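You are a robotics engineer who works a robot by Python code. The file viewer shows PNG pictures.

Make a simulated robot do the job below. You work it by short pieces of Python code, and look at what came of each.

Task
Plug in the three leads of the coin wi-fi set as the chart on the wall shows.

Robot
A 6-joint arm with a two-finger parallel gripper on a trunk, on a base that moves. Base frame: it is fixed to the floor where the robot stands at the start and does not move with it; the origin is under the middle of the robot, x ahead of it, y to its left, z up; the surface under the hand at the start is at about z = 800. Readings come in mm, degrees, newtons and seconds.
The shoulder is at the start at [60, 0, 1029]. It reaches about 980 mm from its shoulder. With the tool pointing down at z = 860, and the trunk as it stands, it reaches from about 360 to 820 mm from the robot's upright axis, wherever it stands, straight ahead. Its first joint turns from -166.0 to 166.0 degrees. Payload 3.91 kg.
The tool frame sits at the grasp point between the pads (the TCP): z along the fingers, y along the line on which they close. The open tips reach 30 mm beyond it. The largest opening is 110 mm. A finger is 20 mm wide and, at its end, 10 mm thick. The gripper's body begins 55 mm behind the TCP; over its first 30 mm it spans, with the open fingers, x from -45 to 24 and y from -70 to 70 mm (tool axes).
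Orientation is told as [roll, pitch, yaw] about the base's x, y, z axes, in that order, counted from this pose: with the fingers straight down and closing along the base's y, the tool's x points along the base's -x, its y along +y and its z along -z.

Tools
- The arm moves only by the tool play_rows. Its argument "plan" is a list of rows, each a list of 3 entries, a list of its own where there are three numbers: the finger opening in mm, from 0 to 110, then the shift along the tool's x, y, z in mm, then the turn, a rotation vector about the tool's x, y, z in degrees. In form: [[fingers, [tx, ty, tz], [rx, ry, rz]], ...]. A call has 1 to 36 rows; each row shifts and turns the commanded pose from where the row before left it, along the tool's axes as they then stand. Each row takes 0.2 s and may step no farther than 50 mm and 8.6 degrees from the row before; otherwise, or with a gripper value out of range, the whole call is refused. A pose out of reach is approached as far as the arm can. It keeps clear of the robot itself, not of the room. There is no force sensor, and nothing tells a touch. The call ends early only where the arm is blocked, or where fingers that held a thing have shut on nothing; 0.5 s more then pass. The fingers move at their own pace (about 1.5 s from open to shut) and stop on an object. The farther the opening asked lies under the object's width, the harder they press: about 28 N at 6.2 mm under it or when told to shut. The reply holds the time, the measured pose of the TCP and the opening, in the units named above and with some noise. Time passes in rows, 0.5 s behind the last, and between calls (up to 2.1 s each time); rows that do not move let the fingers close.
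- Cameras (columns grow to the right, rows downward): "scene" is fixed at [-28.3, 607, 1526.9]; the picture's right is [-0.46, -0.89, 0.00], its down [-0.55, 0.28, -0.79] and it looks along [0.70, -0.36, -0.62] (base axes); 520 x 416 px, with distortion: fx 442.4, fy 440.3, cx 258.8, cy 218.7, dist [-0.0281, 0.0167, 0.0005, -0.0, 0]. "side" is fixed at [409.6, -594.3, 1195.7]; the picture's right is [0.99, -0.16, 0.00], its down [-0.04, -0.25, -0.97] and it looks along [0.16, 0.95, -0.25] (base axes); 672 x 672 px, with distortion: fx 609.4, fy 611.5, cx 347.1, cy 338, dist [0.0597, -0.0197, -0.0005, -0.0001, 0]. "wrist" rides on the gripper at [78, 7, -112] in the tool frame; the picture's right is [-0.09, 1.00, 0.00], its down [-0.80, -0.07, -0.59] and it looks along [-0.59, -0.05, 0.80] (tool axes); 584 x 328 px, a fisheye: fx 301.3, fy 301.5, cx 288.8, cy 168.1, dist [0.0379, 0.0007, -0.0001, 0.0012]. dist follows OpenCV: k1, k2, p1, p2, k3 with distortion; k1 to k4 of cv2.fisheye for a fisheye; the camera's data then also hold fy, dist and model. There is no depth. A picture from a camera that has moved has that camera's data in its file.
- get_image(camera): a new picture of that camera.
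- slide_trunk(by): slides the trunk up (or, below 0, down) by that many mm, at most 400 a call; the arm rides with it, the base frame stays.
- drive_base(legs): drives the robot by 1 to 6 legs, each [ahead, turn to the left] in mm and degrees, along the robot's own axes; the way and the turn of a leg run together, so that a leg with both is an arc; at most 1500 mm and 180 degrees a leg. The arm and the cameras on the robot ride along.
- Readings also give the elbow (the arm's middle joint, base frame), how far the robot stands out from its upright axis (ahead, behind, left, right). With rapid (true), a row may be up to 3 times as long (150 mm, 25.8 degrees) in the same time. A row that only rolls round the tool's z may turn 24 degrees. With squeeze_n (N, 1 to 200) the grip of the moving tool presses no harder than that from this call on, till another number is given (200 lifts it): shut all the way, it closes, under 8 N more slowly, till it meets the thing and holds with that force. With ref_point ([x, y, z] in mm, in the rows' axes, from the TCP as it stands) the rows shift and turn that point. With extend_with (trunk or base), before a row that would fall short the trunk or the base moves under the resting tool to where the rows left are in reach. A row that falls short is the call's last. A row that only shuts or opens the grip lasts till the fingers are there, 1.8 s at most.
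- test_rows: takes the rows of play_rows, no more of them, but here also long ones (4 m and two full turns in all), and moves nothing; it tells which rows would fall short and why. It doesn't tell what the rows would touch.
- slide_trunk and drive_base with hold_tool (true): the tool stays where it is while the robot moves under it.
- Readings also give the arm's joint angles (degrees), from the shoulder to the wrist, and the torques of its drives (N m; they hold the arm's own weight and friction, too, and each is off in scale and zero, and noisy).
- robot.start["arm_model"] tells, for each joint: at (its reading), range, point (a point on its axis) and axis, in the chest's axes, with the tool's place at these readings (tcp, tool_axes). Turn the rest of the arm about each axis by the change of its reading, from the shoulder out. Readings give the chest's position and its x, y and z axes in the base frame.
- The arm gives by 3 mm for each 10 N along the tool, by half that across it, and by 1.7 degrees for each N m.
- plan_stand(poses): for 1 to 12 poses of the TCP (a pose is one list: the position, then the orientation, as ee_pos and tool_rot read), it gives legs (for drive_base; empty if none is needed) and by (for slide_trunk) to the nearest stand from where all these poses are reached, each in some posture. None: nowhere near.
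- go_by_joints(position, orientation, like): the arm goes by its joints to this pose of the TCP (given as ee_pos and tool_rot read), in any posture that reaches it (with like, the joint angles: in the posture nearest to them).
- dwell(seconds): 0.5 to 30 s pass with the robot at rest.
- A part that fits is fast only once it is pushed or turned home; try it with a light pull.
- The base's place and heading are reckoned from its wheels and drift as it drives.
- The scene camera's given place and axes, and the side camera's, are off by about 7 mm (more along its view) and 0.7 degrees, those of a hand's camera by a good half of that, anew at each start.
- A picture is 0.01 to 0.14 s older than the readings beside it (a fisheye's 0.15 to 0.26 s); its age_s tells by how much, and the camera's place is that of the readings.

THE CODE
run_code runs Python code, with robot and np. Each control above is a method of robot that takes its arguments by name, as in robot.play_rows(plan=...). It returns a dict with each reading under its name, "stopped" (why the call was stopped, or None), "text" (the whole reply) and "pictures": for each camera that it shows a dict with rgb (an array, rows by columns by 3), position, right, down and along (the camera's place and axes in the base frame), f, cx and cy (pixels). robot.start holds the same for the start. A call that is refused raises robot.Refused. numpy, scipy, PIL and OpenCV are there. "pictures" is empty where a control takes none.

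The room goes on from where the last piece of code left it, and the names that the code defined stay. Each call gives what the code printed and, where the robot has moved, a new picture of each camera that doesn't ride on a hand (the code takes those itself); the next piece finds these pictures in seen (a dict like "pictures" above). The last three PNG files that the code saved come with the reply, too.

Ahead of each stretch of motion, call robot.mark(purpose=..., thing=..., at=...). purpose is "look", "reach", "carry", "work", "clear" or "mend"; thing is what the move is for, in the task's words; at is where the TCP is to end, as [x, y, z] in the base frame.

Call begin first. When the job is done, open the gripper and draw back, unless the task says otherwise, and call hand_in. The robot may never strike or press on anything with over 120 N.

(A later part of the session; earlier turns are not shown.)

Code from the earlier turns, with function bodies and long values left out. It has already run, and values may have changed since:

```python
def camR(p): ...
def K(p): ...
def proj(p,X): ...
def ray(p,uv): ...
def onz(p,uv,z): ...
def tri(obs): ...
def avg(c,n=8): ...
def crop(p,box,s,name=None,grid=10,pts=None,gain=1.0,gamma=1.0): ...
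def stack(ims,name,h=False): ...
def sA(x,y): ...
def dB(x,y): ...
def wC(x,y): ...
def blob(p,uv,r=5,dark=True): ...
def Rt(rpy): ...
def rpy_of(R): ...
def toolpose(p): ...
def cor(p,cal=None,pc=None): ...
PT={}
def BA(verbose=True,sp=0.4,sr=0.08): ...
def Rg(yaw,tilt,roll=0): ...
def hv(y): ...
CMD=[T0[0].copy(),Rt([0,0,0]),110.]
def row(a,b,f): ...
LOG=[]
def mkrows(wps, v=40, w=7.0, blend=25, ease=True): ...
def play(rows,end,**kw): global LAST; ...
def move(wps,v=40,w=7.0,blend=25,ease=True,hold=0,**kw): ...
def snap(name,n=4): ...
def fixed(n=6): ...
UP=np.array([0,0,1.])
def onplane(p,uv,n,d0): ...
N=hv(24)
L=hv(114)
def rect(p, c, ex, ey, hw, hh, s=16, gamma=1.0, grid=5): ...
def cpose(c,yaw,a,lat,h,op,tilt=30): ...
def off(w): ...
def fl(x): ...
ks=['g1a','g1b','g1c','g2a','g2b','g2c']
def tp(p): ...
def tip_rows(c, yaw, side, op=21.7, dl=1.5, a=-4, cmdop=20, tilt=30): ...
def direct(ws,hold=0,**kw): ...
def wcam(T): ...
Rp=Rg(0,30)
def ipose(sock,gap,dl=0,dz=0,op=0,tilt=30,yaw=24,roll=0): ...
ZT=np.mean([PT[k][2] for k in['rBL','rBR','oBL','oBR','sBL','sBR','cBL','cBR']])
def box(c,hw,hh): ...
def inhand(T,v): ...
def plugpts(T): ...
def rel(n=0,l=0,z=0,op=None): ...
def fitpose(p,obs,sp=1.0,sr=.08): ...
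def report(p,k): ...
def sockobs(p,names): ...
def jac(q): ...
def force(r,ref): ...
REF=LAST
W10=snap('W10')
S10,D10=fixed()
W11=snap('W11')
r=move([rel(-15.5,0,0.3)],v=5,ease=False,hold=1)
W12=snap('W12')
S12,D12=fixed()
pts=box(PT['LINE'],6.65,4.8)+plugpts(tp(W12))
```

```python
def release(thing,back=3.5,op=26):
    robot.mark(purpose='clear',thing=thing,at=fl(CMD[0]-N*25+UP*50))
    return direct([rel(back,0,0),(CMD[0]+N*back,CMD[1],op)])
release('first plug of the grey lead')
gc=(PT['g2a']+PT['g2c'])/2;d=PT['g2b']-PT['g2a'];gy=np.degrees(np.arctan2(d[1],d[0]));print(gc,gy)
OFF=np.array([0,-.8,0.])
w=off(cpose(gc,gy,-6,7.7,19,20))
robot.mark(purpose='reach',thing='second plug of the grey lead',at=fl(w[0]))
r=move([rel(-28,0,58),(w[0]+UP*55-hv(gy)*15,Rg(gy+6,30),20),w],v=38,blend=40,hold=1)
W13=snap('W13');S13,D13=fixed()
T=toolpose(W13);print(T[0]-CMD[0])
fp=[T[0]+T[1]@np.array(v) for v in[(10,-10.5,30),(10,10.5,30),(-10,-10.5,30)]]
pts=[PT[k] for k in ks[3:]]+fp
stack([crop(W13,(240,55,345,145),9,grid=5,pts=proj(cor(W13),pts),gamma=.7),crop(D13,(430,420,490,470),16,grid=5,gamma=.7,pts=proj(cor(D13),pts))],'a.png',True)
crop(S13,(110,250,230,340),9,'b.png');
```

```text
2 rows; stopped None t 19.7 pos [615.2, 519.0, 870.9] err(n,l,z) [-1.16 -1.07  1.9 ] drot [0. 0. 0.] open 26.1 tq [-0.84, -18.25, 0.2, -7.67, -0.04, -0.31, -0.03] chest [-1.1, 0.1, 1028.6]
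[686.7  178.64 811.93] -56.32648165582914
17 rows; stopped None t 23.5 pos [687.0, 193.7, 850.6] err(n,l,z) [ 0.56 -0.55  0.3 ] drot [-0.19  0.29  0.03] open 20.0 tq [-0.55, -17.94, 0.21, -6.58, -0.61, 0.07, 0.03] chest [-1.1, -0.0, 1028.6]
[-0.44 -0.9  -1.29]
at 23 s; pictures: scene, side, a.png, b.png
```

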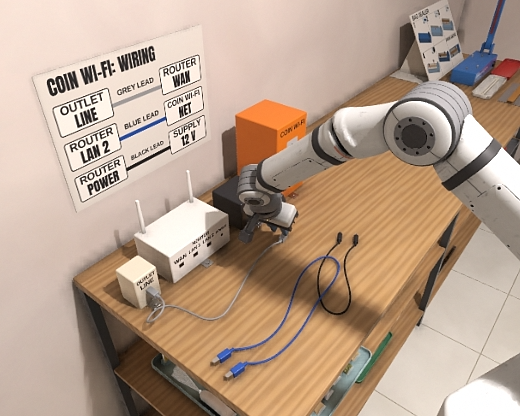

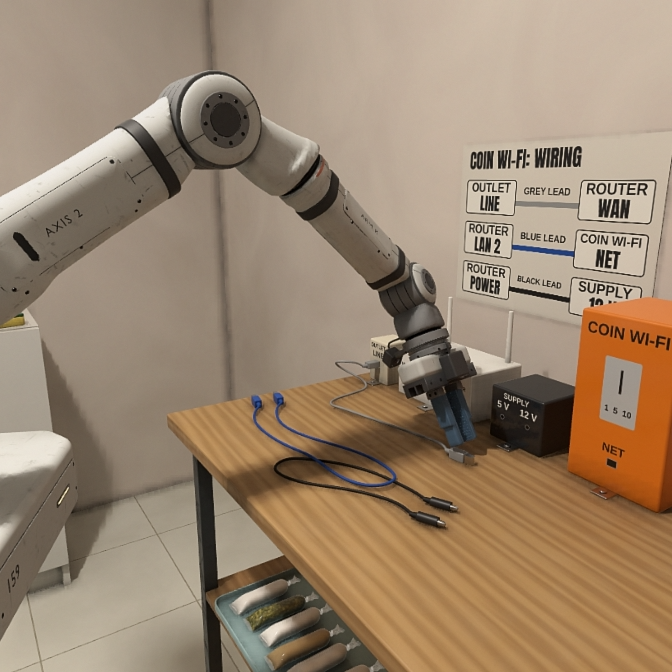

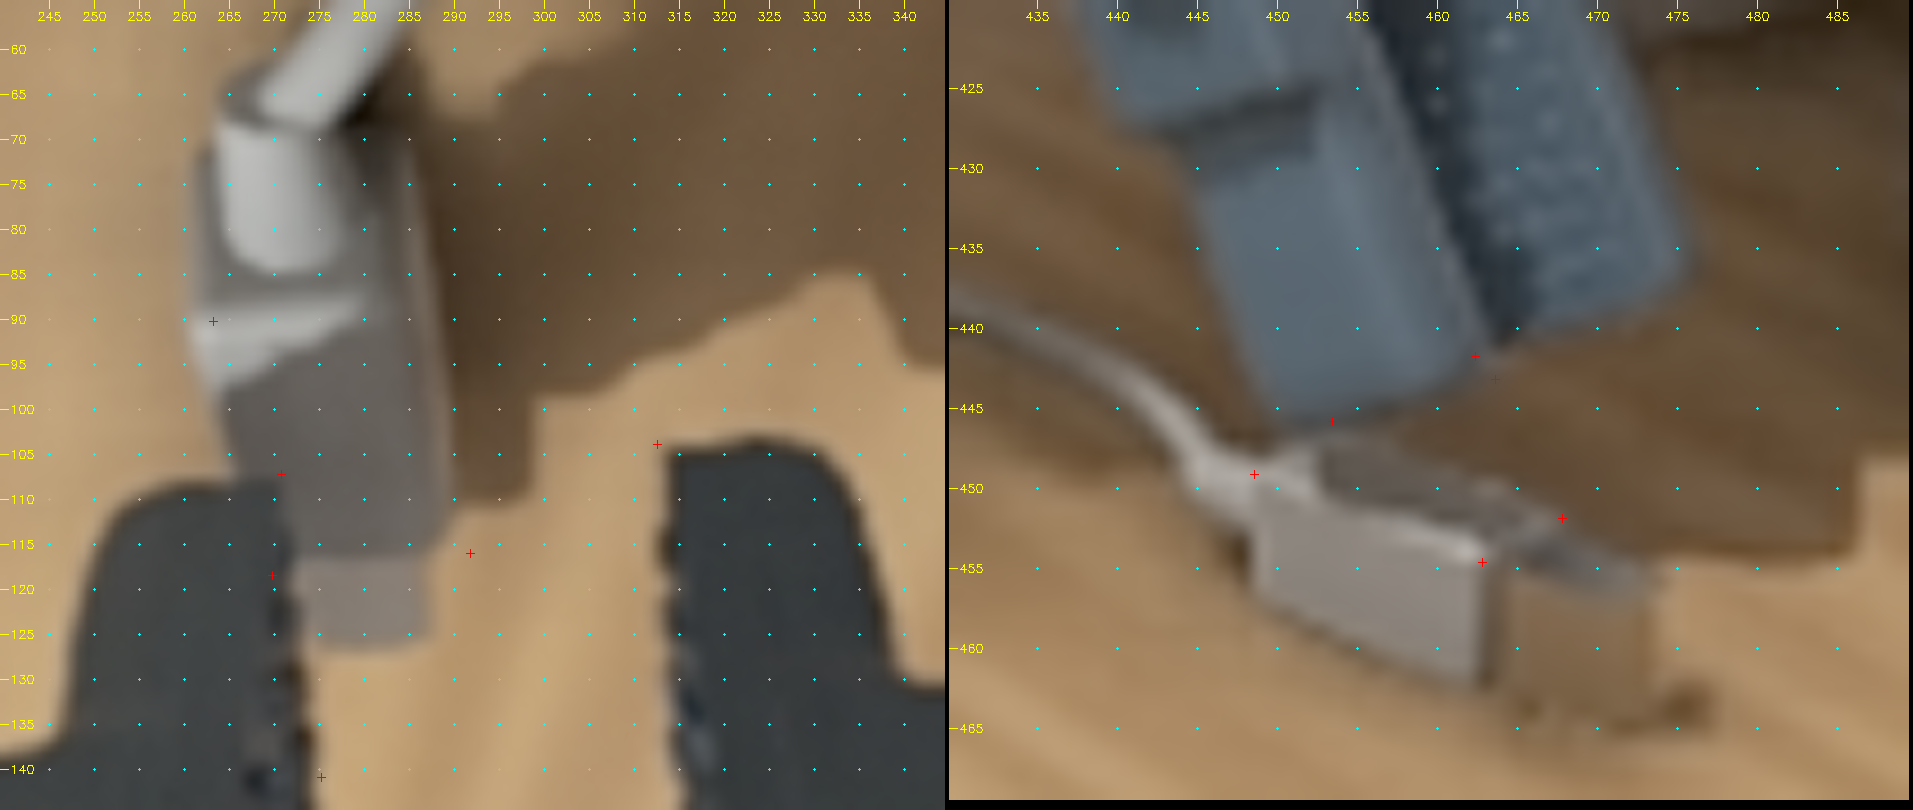

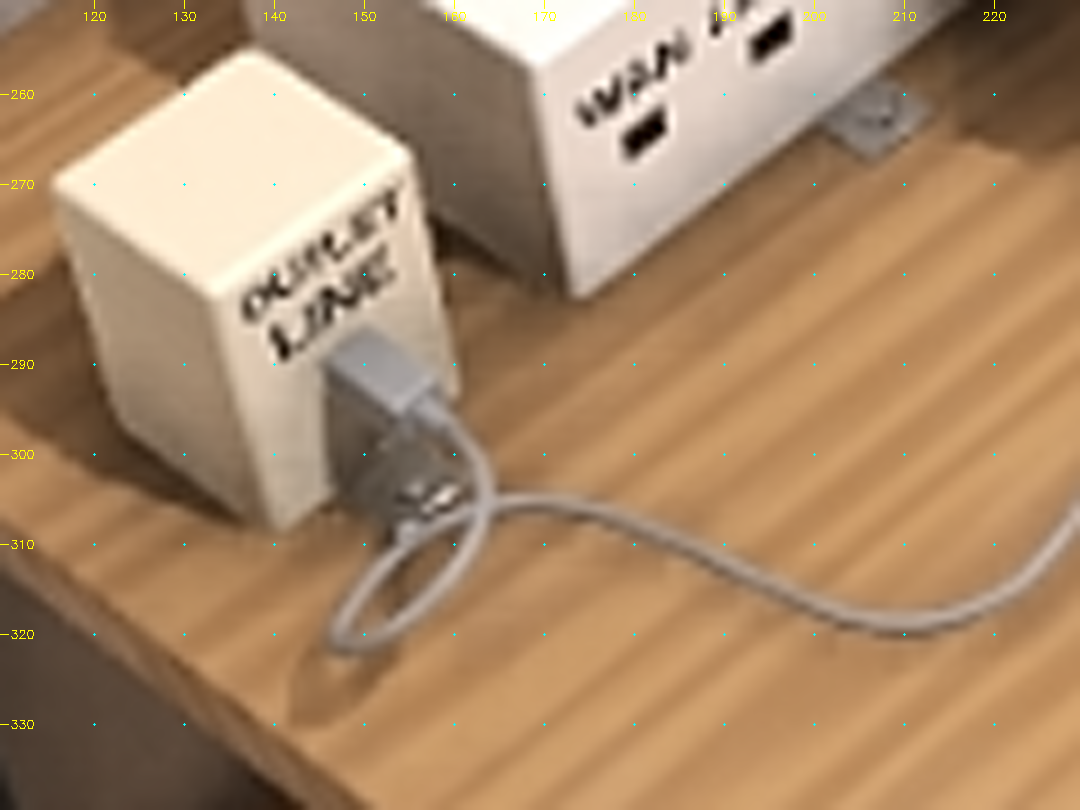

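```python
def tip_rows(c,yaw,side,op=20,dl=2.0,a=-6,tilt=30):
    pts=[(-4.5,13.5),(-4.5,12-dl),(-4.3,12-dl)]
    r=12.65
    for an in[-7,5,17,29,41,52]: pts.append((r*np.sin(np.radians(an)),r*np.cos(np.radians(an))-dl))
    pts+=[(13.3,4.7),(6.5+op/2,4.3)]
    return [off(cpose(c,yaw,a,side*(6+u-op/2),z,op,tilt)) for u,z in pts]
OFF=np.array([.2,-.5,-.7])
ws=tip_rows(gc,gy,-1)
robot.mark(purpose='work',thing='second plug of the grey lead: tip it onto its flat side',at=fl(ws[-1][0]+OFF))
r=direct(ws)
W14=snap('W14');S14,D14=fixed()
stack([crop(W14,(250,50,340,170),8,gamma=.7,grid=5),crop(D14,(420,425,480,485),16,gamma=.7,grid=5)],'a.png',True);
```

```text
11 rows; stopped None t 26.1 pos [668.3, 183.1, 838.0] err(n,l,z) [-0.62  0.96  1.7 ] drot [ 0.13 -0.02  0.08] open 20.0 tq [-1.13, -17.29, 0.07, -6.46, -0.4, 0.18, -0.03] chest [-1.1, -0.0, 1028.6]
at 26 s; pictures: scene, side, a.png
```

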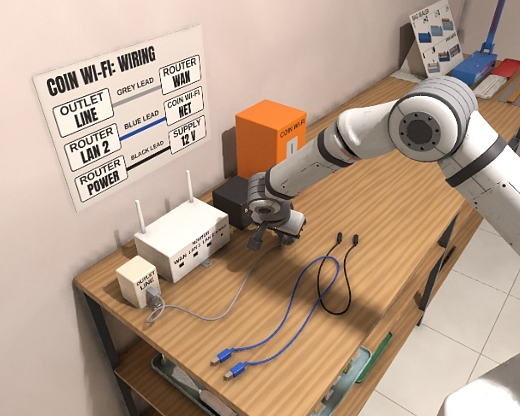

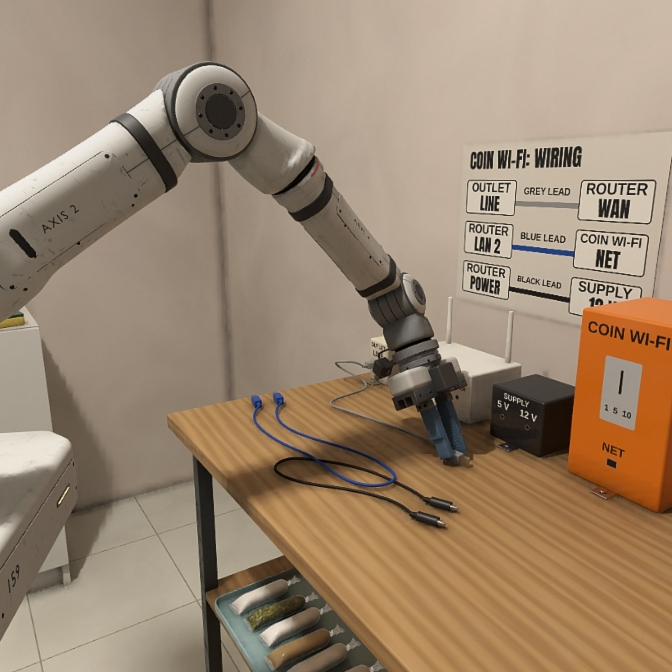

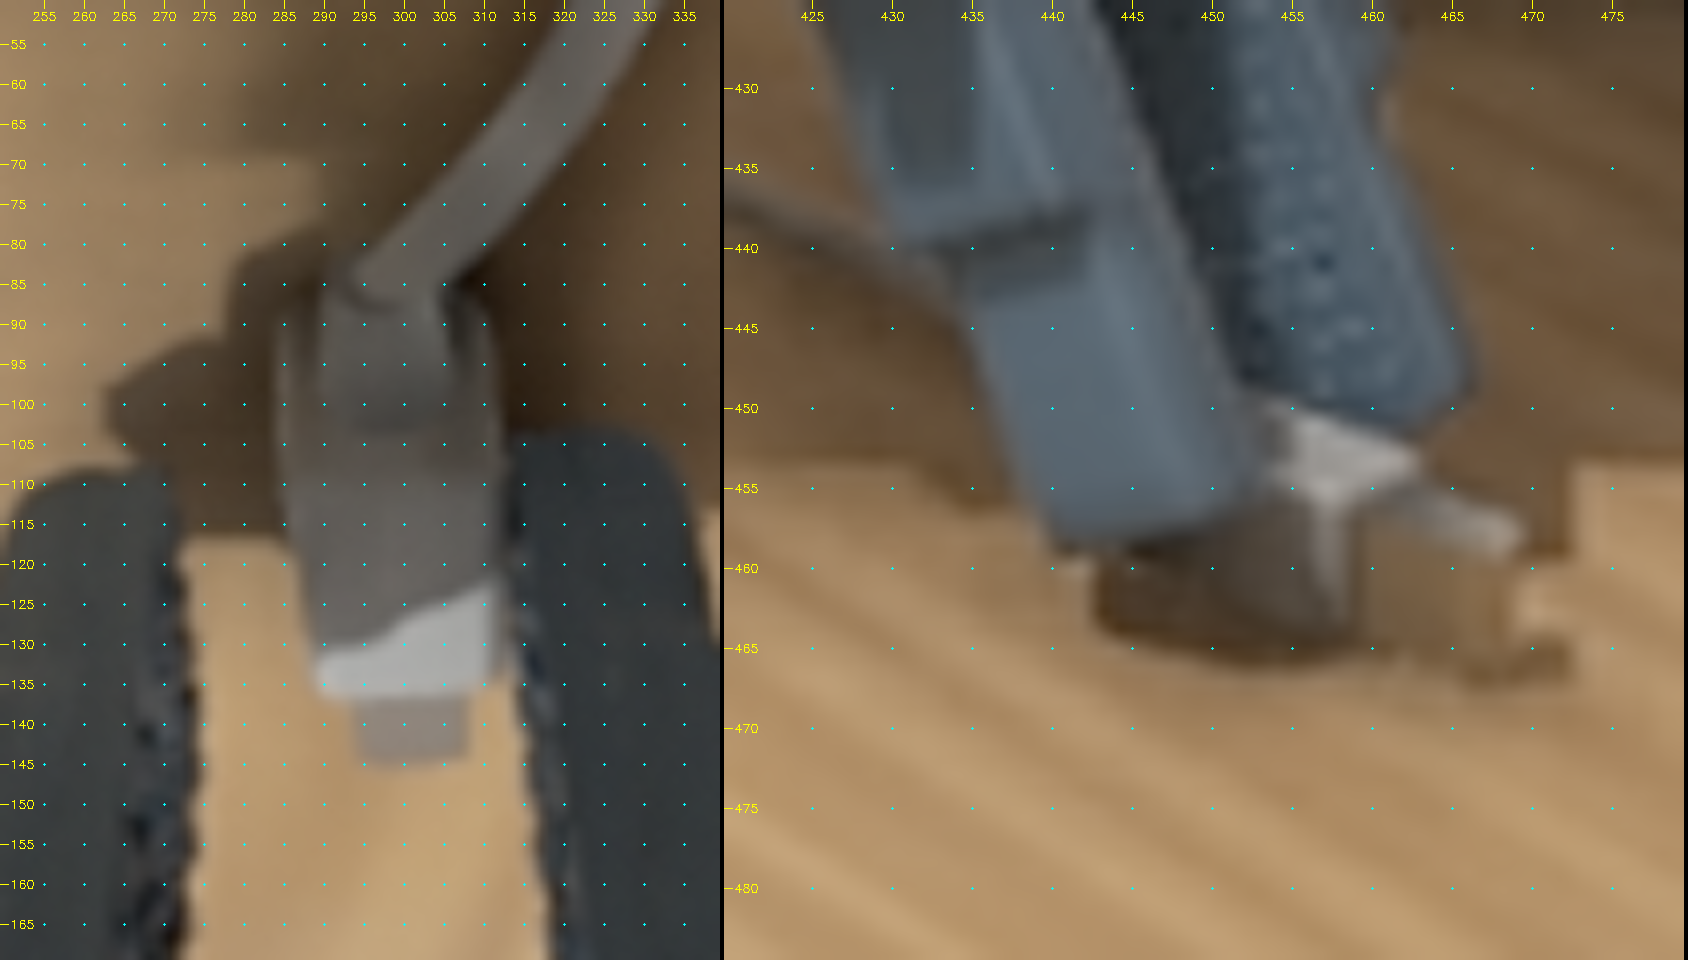

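```python
W14=snap('W14');S14,D14=fixed()
print(toolpose(W14)[0]-CMD[0],np.array(LAST['ee_pos'])-CMD[0])
Tm=((toolpose(W14)[0]+np.array(LAST['ee_pos'])-[0,0,1.1])/2,CMD[1])
XS=[]
for nm,w,d in[('bodyR',(288.7,137),(457.7,455.7)),('bodyL',(311,135),(463,453)),('noseR',(294,145.3),(467.3,459.3)),('noseL',(308,144.2),(469.7,457.5))]:
    X,e=tri([(wcam(Tm),w),(cor(D14),d)]);print(nm,X,Rp@Tm[1].T@(X-Tm[0]),e);XS.append(X)
def toolpts(T,op): return [T[0]+T[1]@np.array([x,s*(op/2+y),30]) for x in(10,-10) for s in(-1,1) for y in(0,10)]
def boxpts(c,yaw,hl,hw,z0,z1): return [np.array([c[0],c[1],z])+hv(yaw)*a*hl+hv(yaw+90)*b*hw for a in(-1,1) for b in(-1,1) for z in(z0,z1)]
c2=(XS[0]+XS[1])/2-hv(gy)*13;print(c2,(c2-gc)@hv(gy+90),(c2-gc)@hv(gy))
pts=toolpts(Tm,20)+boxpts(c2,gy,13,6,ZT,ZT+13)
stack([crop(W14,(250,50,340,170),8,gamma=.7,grid=5,pts=proj(wcam(Tm),pts)),crop(D14,(425,435,480,475),20,gamma=.7,grid=5,pts=proj(cor(D14),pts))],'a.png',True);
crop(D12,(435,435,490,475),20,'b.png',gamma=.7,grid=5,pts=proj(cor(D12),boxpts(gc,gy,13,6,ZT,ZT+13)));
for c,R,r in LOG: print(np.array(r['ee_pos'])-c)
```

```text
[-0.89  1.08  1.1 ] [-0.95  0.63  1.7 ]
bodyR [679.77 160.13 813.21] [ 25.65  -3.34 -23.94] [array([-0.1, -0.1]), array([ 0., -0.])]
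bodyL [689.82 167.16 813.25] [ 25.37   8.92 -23.91] [array([0.1, 0.1]), array([-0.,  0.])]
noseR [689.71 149.74 811.62] [ 39.8   -0.83 -25.53] [array([0.7, 0.7]), array([-0.3,  0.3])]
noseL [695.54 155.18 811.76] [ 38.51   7.04 -25.4 ] [array([-0., -0.]), array([ 0., -0.])]
[677.59 174.47 813.23] -9.891334276901315 -1.5786362941843364
[-0.13 -0.33  3.39]
[ 0.23 -0.92  2.62]
[-1.17 -1.74 -0.5 ]
[-0.67 -1.64 -0.8 ]
[-1.59  1.07  0.12]
[-0.01 -1.01  1.3 ]
[-0.42 -0.07  1.  ]
[-1.44 -0.91  0.4 ]
[-3.15 -2.36  2.7 ]
[-6.75 -3.71  1.8 ]
[-9.39 -4.93  1.9 ]
[3.27 2.08 1.6 ]
[-0.62 -1.45  1.9 ]
[ 0.74 -0.27  0.3 ]
[-0.95  0.63  1.7 ]
at 26 s; pictures: a.png, b.png
```

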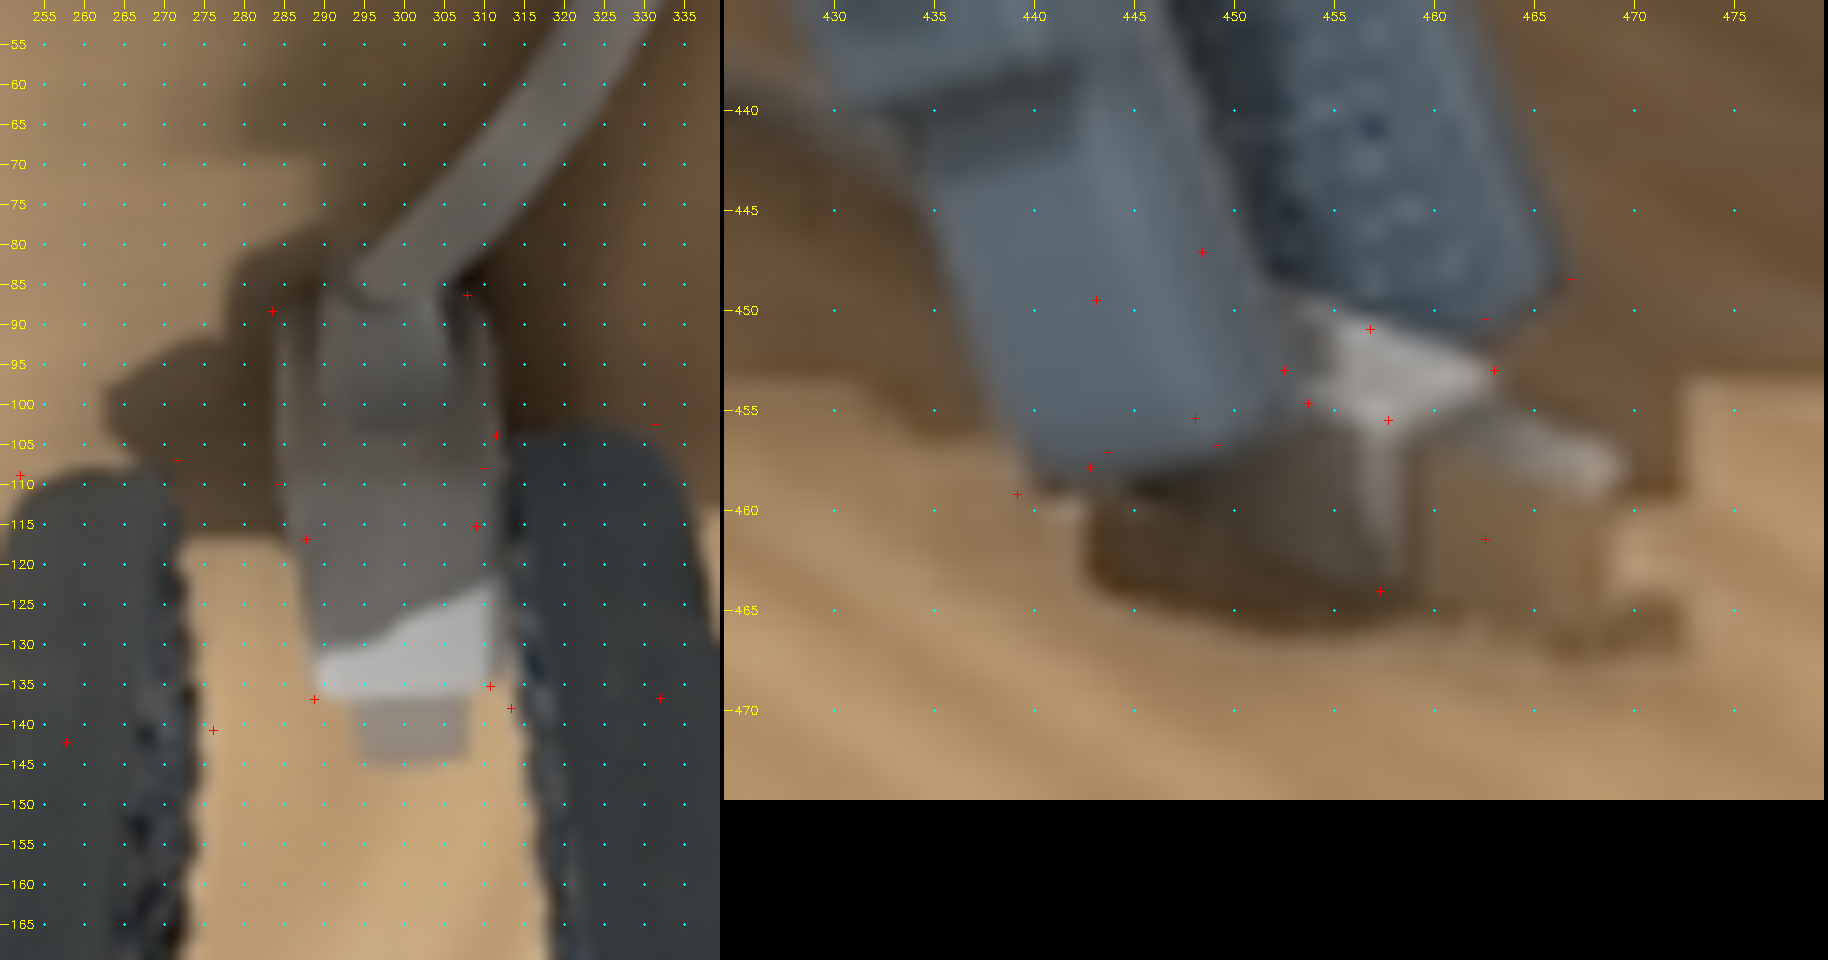

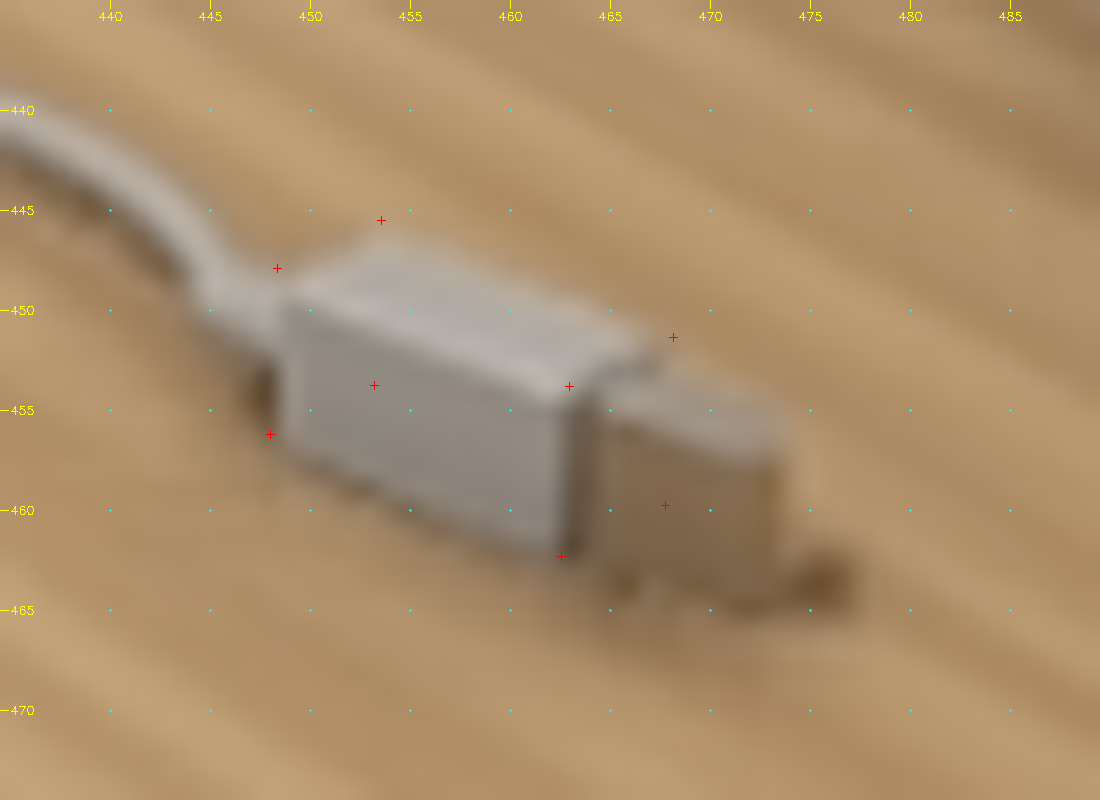

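```python
def ppose(c,yaw,u,z,roll,op,side=-1,a=-6.5,gap=None,tilt=30):
    # pose by the lowest corner of the pad on 'side'; u: beyond the plug's bottom edge on that side
    gap=op if gap is None else gap
    R=Rg(yaw,tilt,side*roll);p=np.array([c[0],c[1],ZT+z])+hv(yaw)*a+hv(yaw+90)*side*(6+u)
    return (p-R@np.array([10,side*gap/2,30.])-OFF,R,op)
OFF=Tm[0]-CMD[0]
robot.mark(purpose='mend',thing='second plug of the grey lead: tip it onto its flat side',at=fl(ppose(c2,gy,9.5,8,15,17)[0]))
r=direct([ppose(c2,gy,5,11,3,20),ppose(c2,gy,2.5,16,9,20),ppose(c2,gy,-2,17,14,17),ppose(c2,gy,-3.5,15.5,15,17)],hold=1)
REF=r
W15=snap('W15');S15,D15=fixed()
Tm=((toolpose(W15)[0]+np.array(LAST['ee_pos'])-[0,0,1.1])/2,CMD[1]);print(Tm[0]-CMD[0],OFF)
pts=toolpts(Tm,r['opening'])+boxpts(c2,gy,13,6,ZT,ZT+13)
stack([crop(W15,(240,50,340,170),8,gamma=.7,grid=5,pts=proj(wcam(Tm),pts)),crop(D15,(425,430,480,475),20,gamma=.7,grid=5,pts=proj(cor(D15),pts))],'a.png',True);
```

```text
5 rows; stopped None t 27.3 pos [682.4, 192.8, 844.7] err(n,l,z) [-0.02  0.98  2.  ] drot [-0.15 -0.01  0.18] open 16.8 tq [-0.77, -19.0, -0.08, -6.52, -0.69, 0.23, 0.06] chest [-1.1, -0.1, 1028.6]
[-0.86  0.7   0.24] [-0.92  0.85  0.85]
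at 27 s; pictures: scene, side, a.png
```

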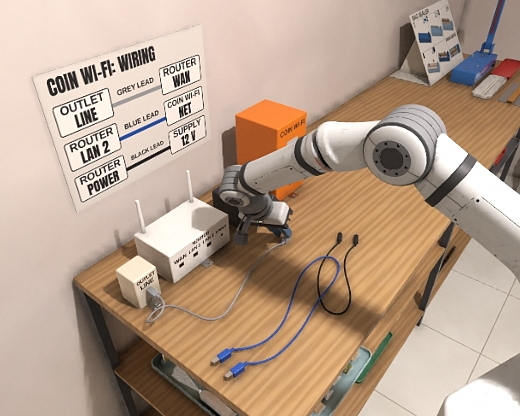

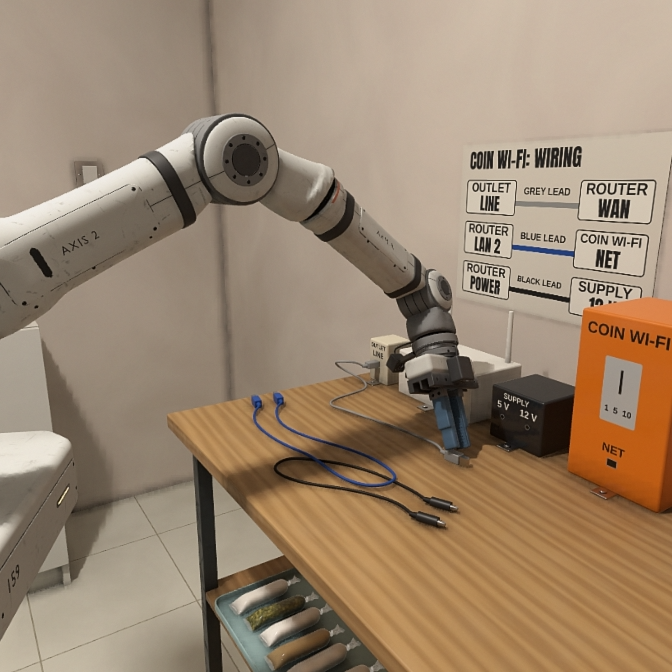

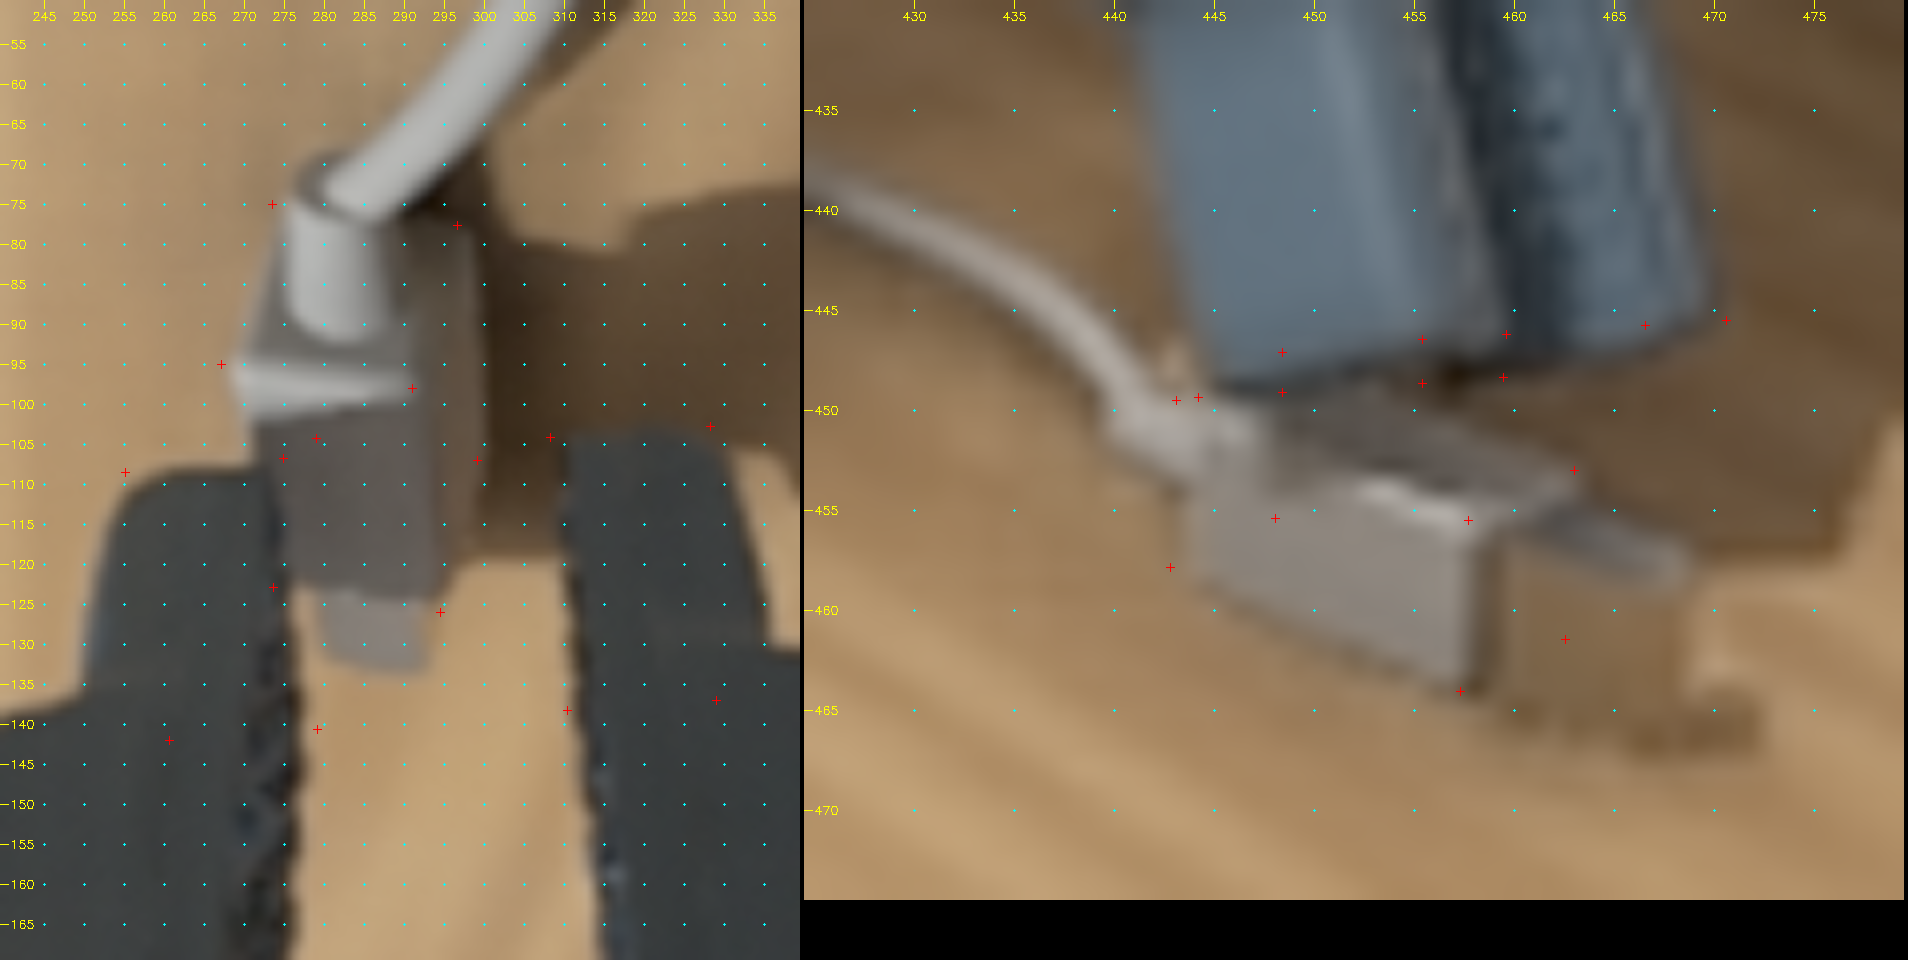

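```python
OFF=Tm[0]-CMD[0];c2=c2+hv(gy+90)*.7
def arc(c,yaw,an,dl,op,side=-1,gap=None,a=-6.5): return ppose(c,yaw,12.65*np.sin(np.radians(an)),12.65*np.cos(np.radians(an))-dl,15,op,side,a,gap)
robot.mark(purpose='work',thing='second plug of the grey lead: tip it onto its flat side',at=fl(arc(c2,gy,45,2,17)[0]))
r=direct([arc(c2,gy,-18.4,0,17),arc(c2,gy,-18.4,2.2,17)]+[arc(c2,gy,an,2.2,17) for an in(-12,0,12,24)])
force(r,REF)
W16=snap('W16');S16,D16=fixed()
Tm=((toolpose(W16)[0]+np.array(LAST['ee_pos'])-[0,0,1.1])/2,CMD[1]);print(Tm[0]-CMD[0],OFF)
pts=toolpts(Tm,r['opening'])
stack([crop(W16,(240,50,340,170),8,gamma=.7,grid=5,pts=proj(wcam(Tm),pts)),crop(D16,(425,430,480,475),20,gamma=.7,grid=5,pts=proj(cor(D16),pts))],'a.png',True);
```

```text
6 rows; stopped None t 29.0 pos [674.6, 187.9, 840.5] err(n,l,z) [-1.31  0.85  3.33] drot [-0.48  0.05  0.13] open 17.5 tq [-2.34, -15.92, 0.06, -6.18, 0.27, -0.84, 0.09] chest [0.1, -0.2, 1028.2]
  force n,l,z [ 2.09  2.97 -5.54]
[-1.86  0.12  2.3 ] [-0.86  0.7   0.24]
at 29 s; pictures: scene, side, a.png
```

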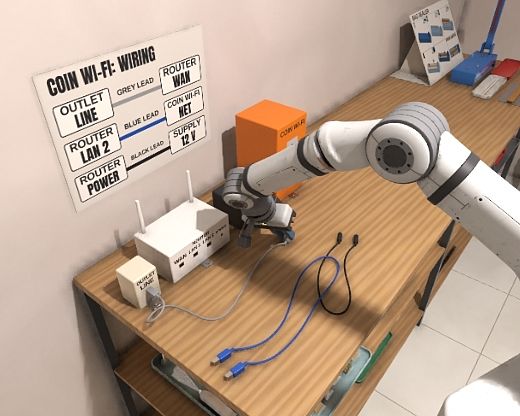

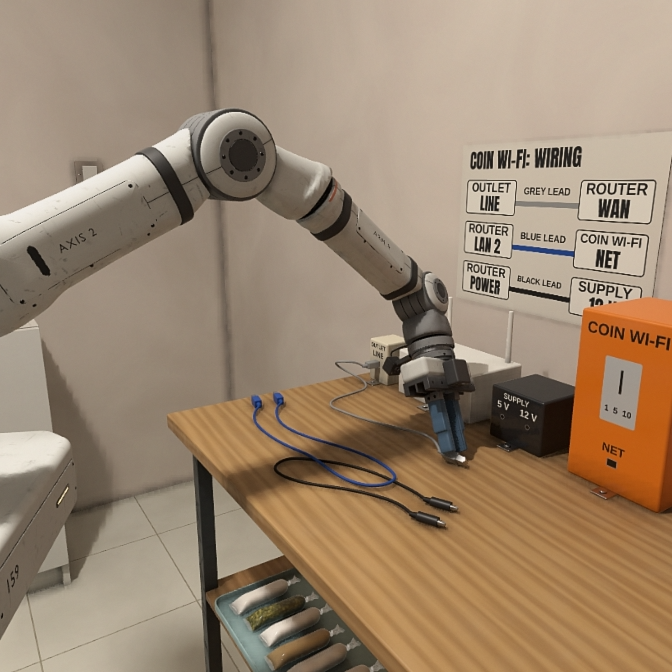

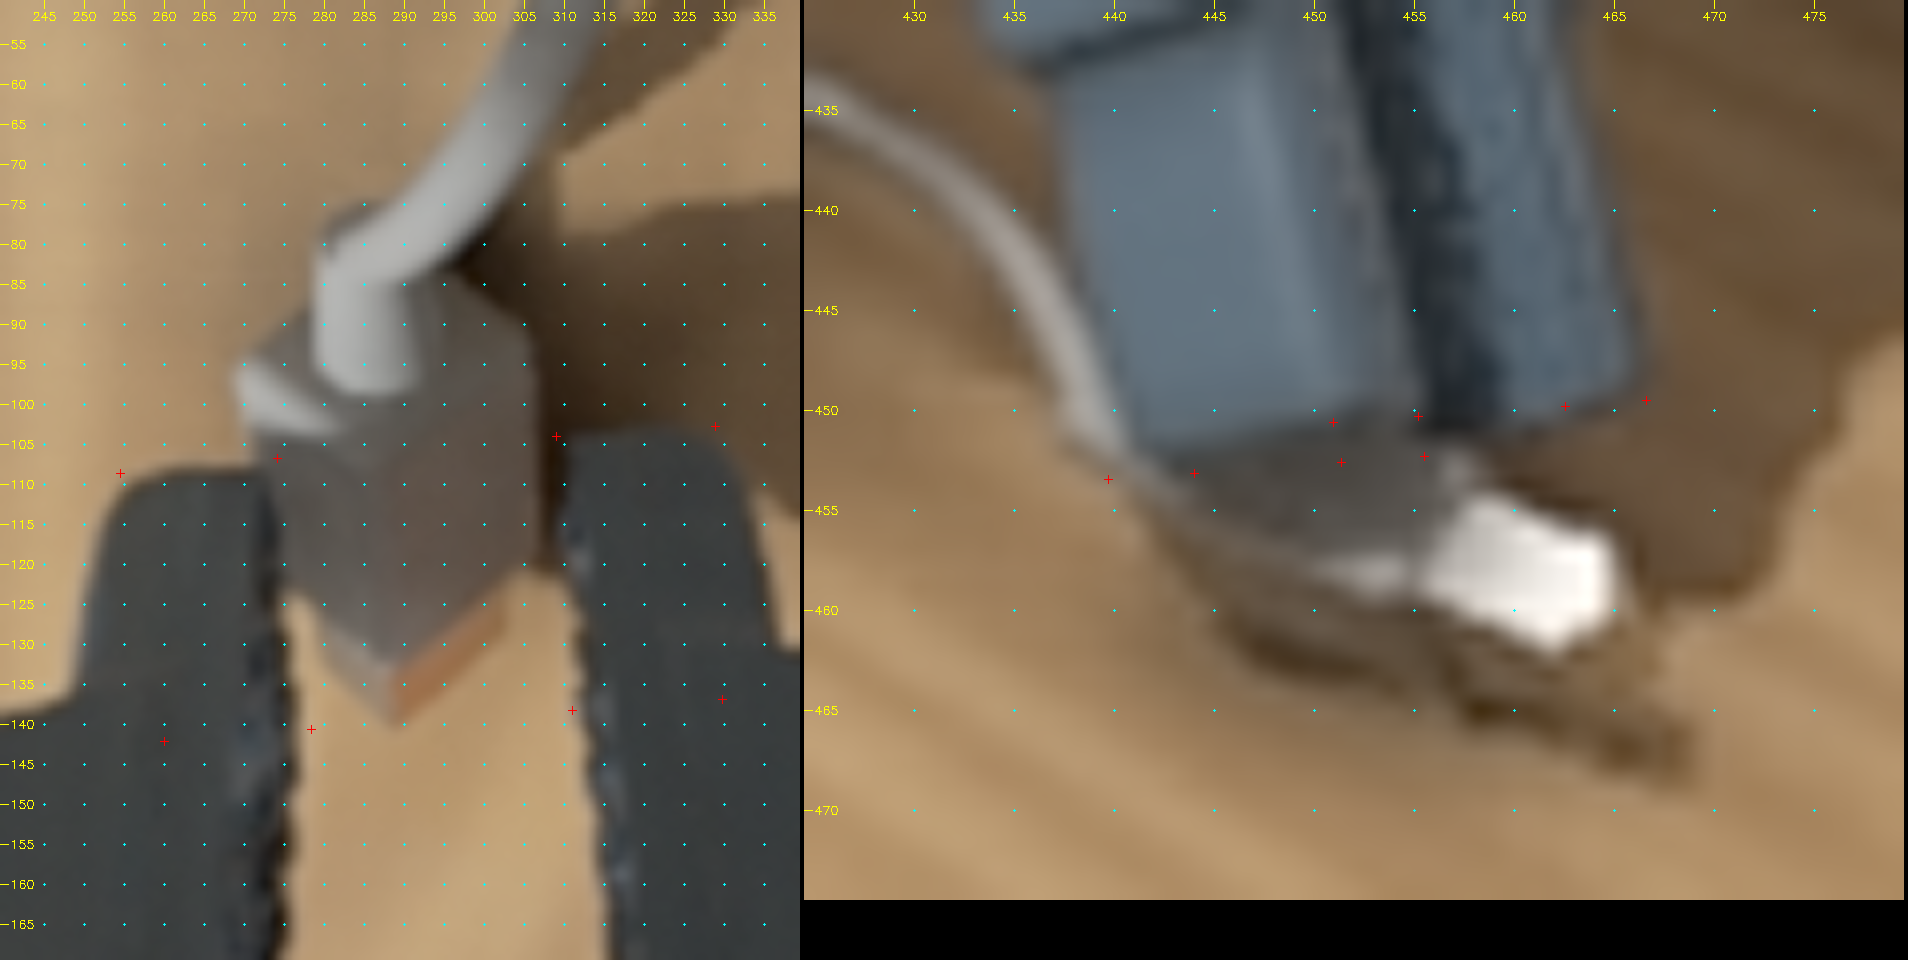

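```python
r=direct([arc(c2,gy,34,2.2,17),arc(c2,gy,43,2.0,17),arc(c2,gy,48,1.8,0,gap=14.5)],hold=2)
force(r,REF)
W17=snap('W17');S17,D17=fixed()
Tm=((toolpose(W17)[0]+np.array(LAST['ee_pos'])-[0,0,1.1])/2,CMD[1]);print(Tm[0]-CMD[0],OFF)
pts=plugpts(Tm)
stack([crop(W17,(240,50,340,170),8,gamma=.7,grid=5,pts=proj(wcam(Tm),pts)),crop(D17,(425,430,480,475),20,gamma=.7,grid=5,pts=proj(cor(D17),pts))],'a.png',True);
```

```text
5 rows; stopped None t 30.1 pos [671.7, 184.3, 836.0] err(n,l,z) [-0.04 -0.34  1.2 ] drot [ 0.02 -0.21  0.22] open 13.8 tq [-0.21, -18.19, 0.33, -6.63, -0.52, 0.27, -0.02] chest [0.4, -0.0, 1028.9]
  force n,l,z [-0.28 -0.   -0.64]
[ 0.77 -1.13  0.62] [-0.86  0.7   0.24]
at 30 s; pictures: scene, side, a.png
```

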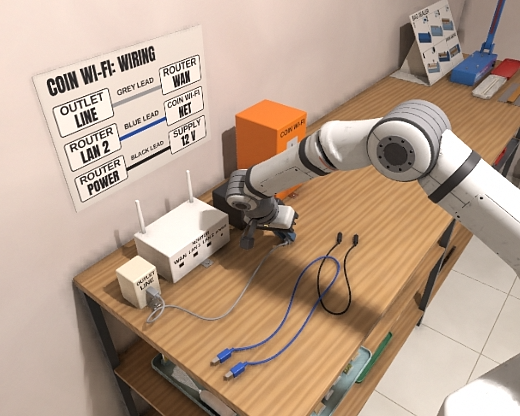

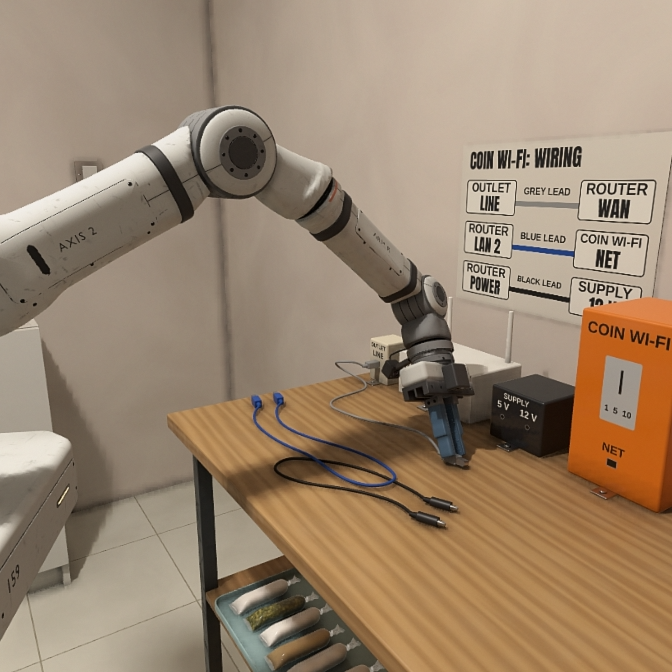

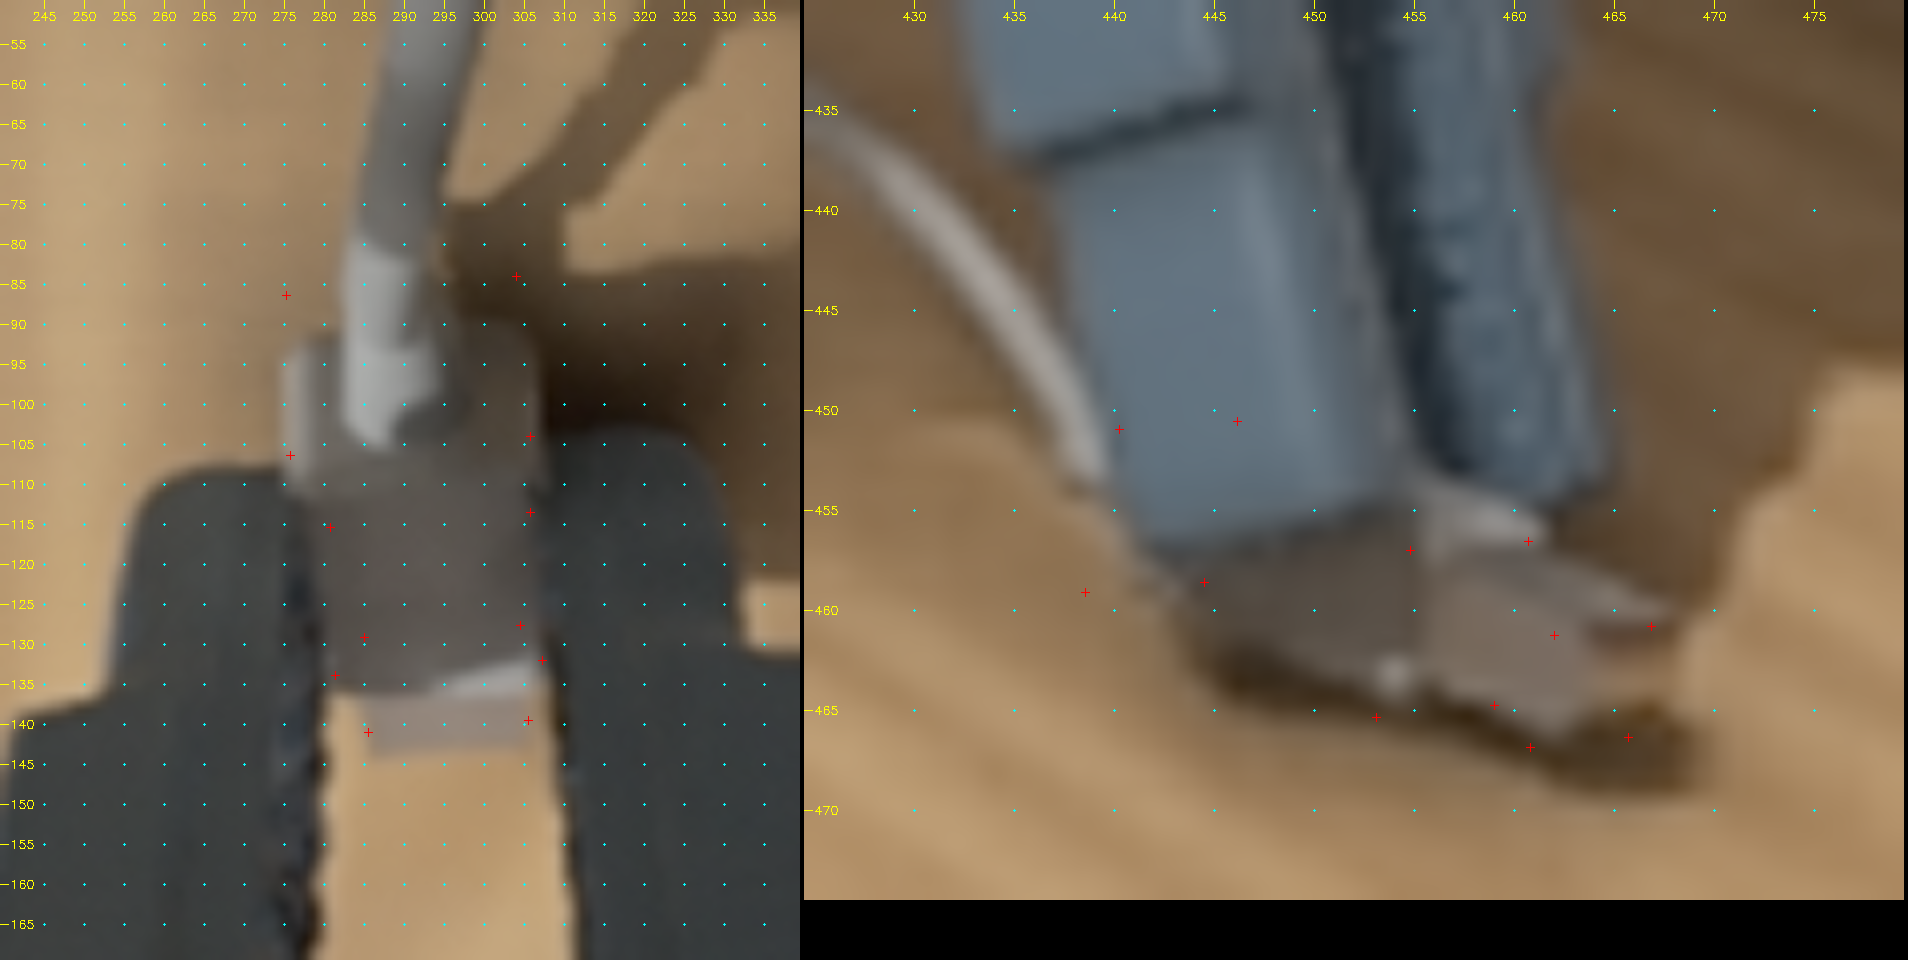

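```python
NOSE=np.array([38,0,-30.])
w=ipose('WAN',22)
robot.mark(purpose='carry',thing='second plug of the grey lead, to the router WAN socket',at=fl(ipose('WAN',-12)[0]))
p0=CMD[0].copy()
r=move([(p0+UP*55-N*12+L*5,Rg(gy+25,30,-6),0),(w[0]+UP*22-N*35-L*45,Rg(22,30),0),w],v=30,blend=50,hold=1)
W18=snap('W18');S18,D18=fixed()
print(toolpose(W18)[0]-CMD[0])
crop(W18,(0,0,584,328),3,'a.png',grid=20);
```

```text
17 rows; stopped None t 33.8 pos [622.0, 419.4, 868.6] err(n,l,z) [-0.35  0.09  0.32] drot [ 0.16  0.07 -0.1 ] open 13.8 tq [0.16, -16.47, 0.07, -6.85, -0.22, -0.47, 0.02] chest [0.3, 0.1, 1028.9]
[0.2  0.25 0.23]
at 34 s; pictures: scene, side, a.png
```

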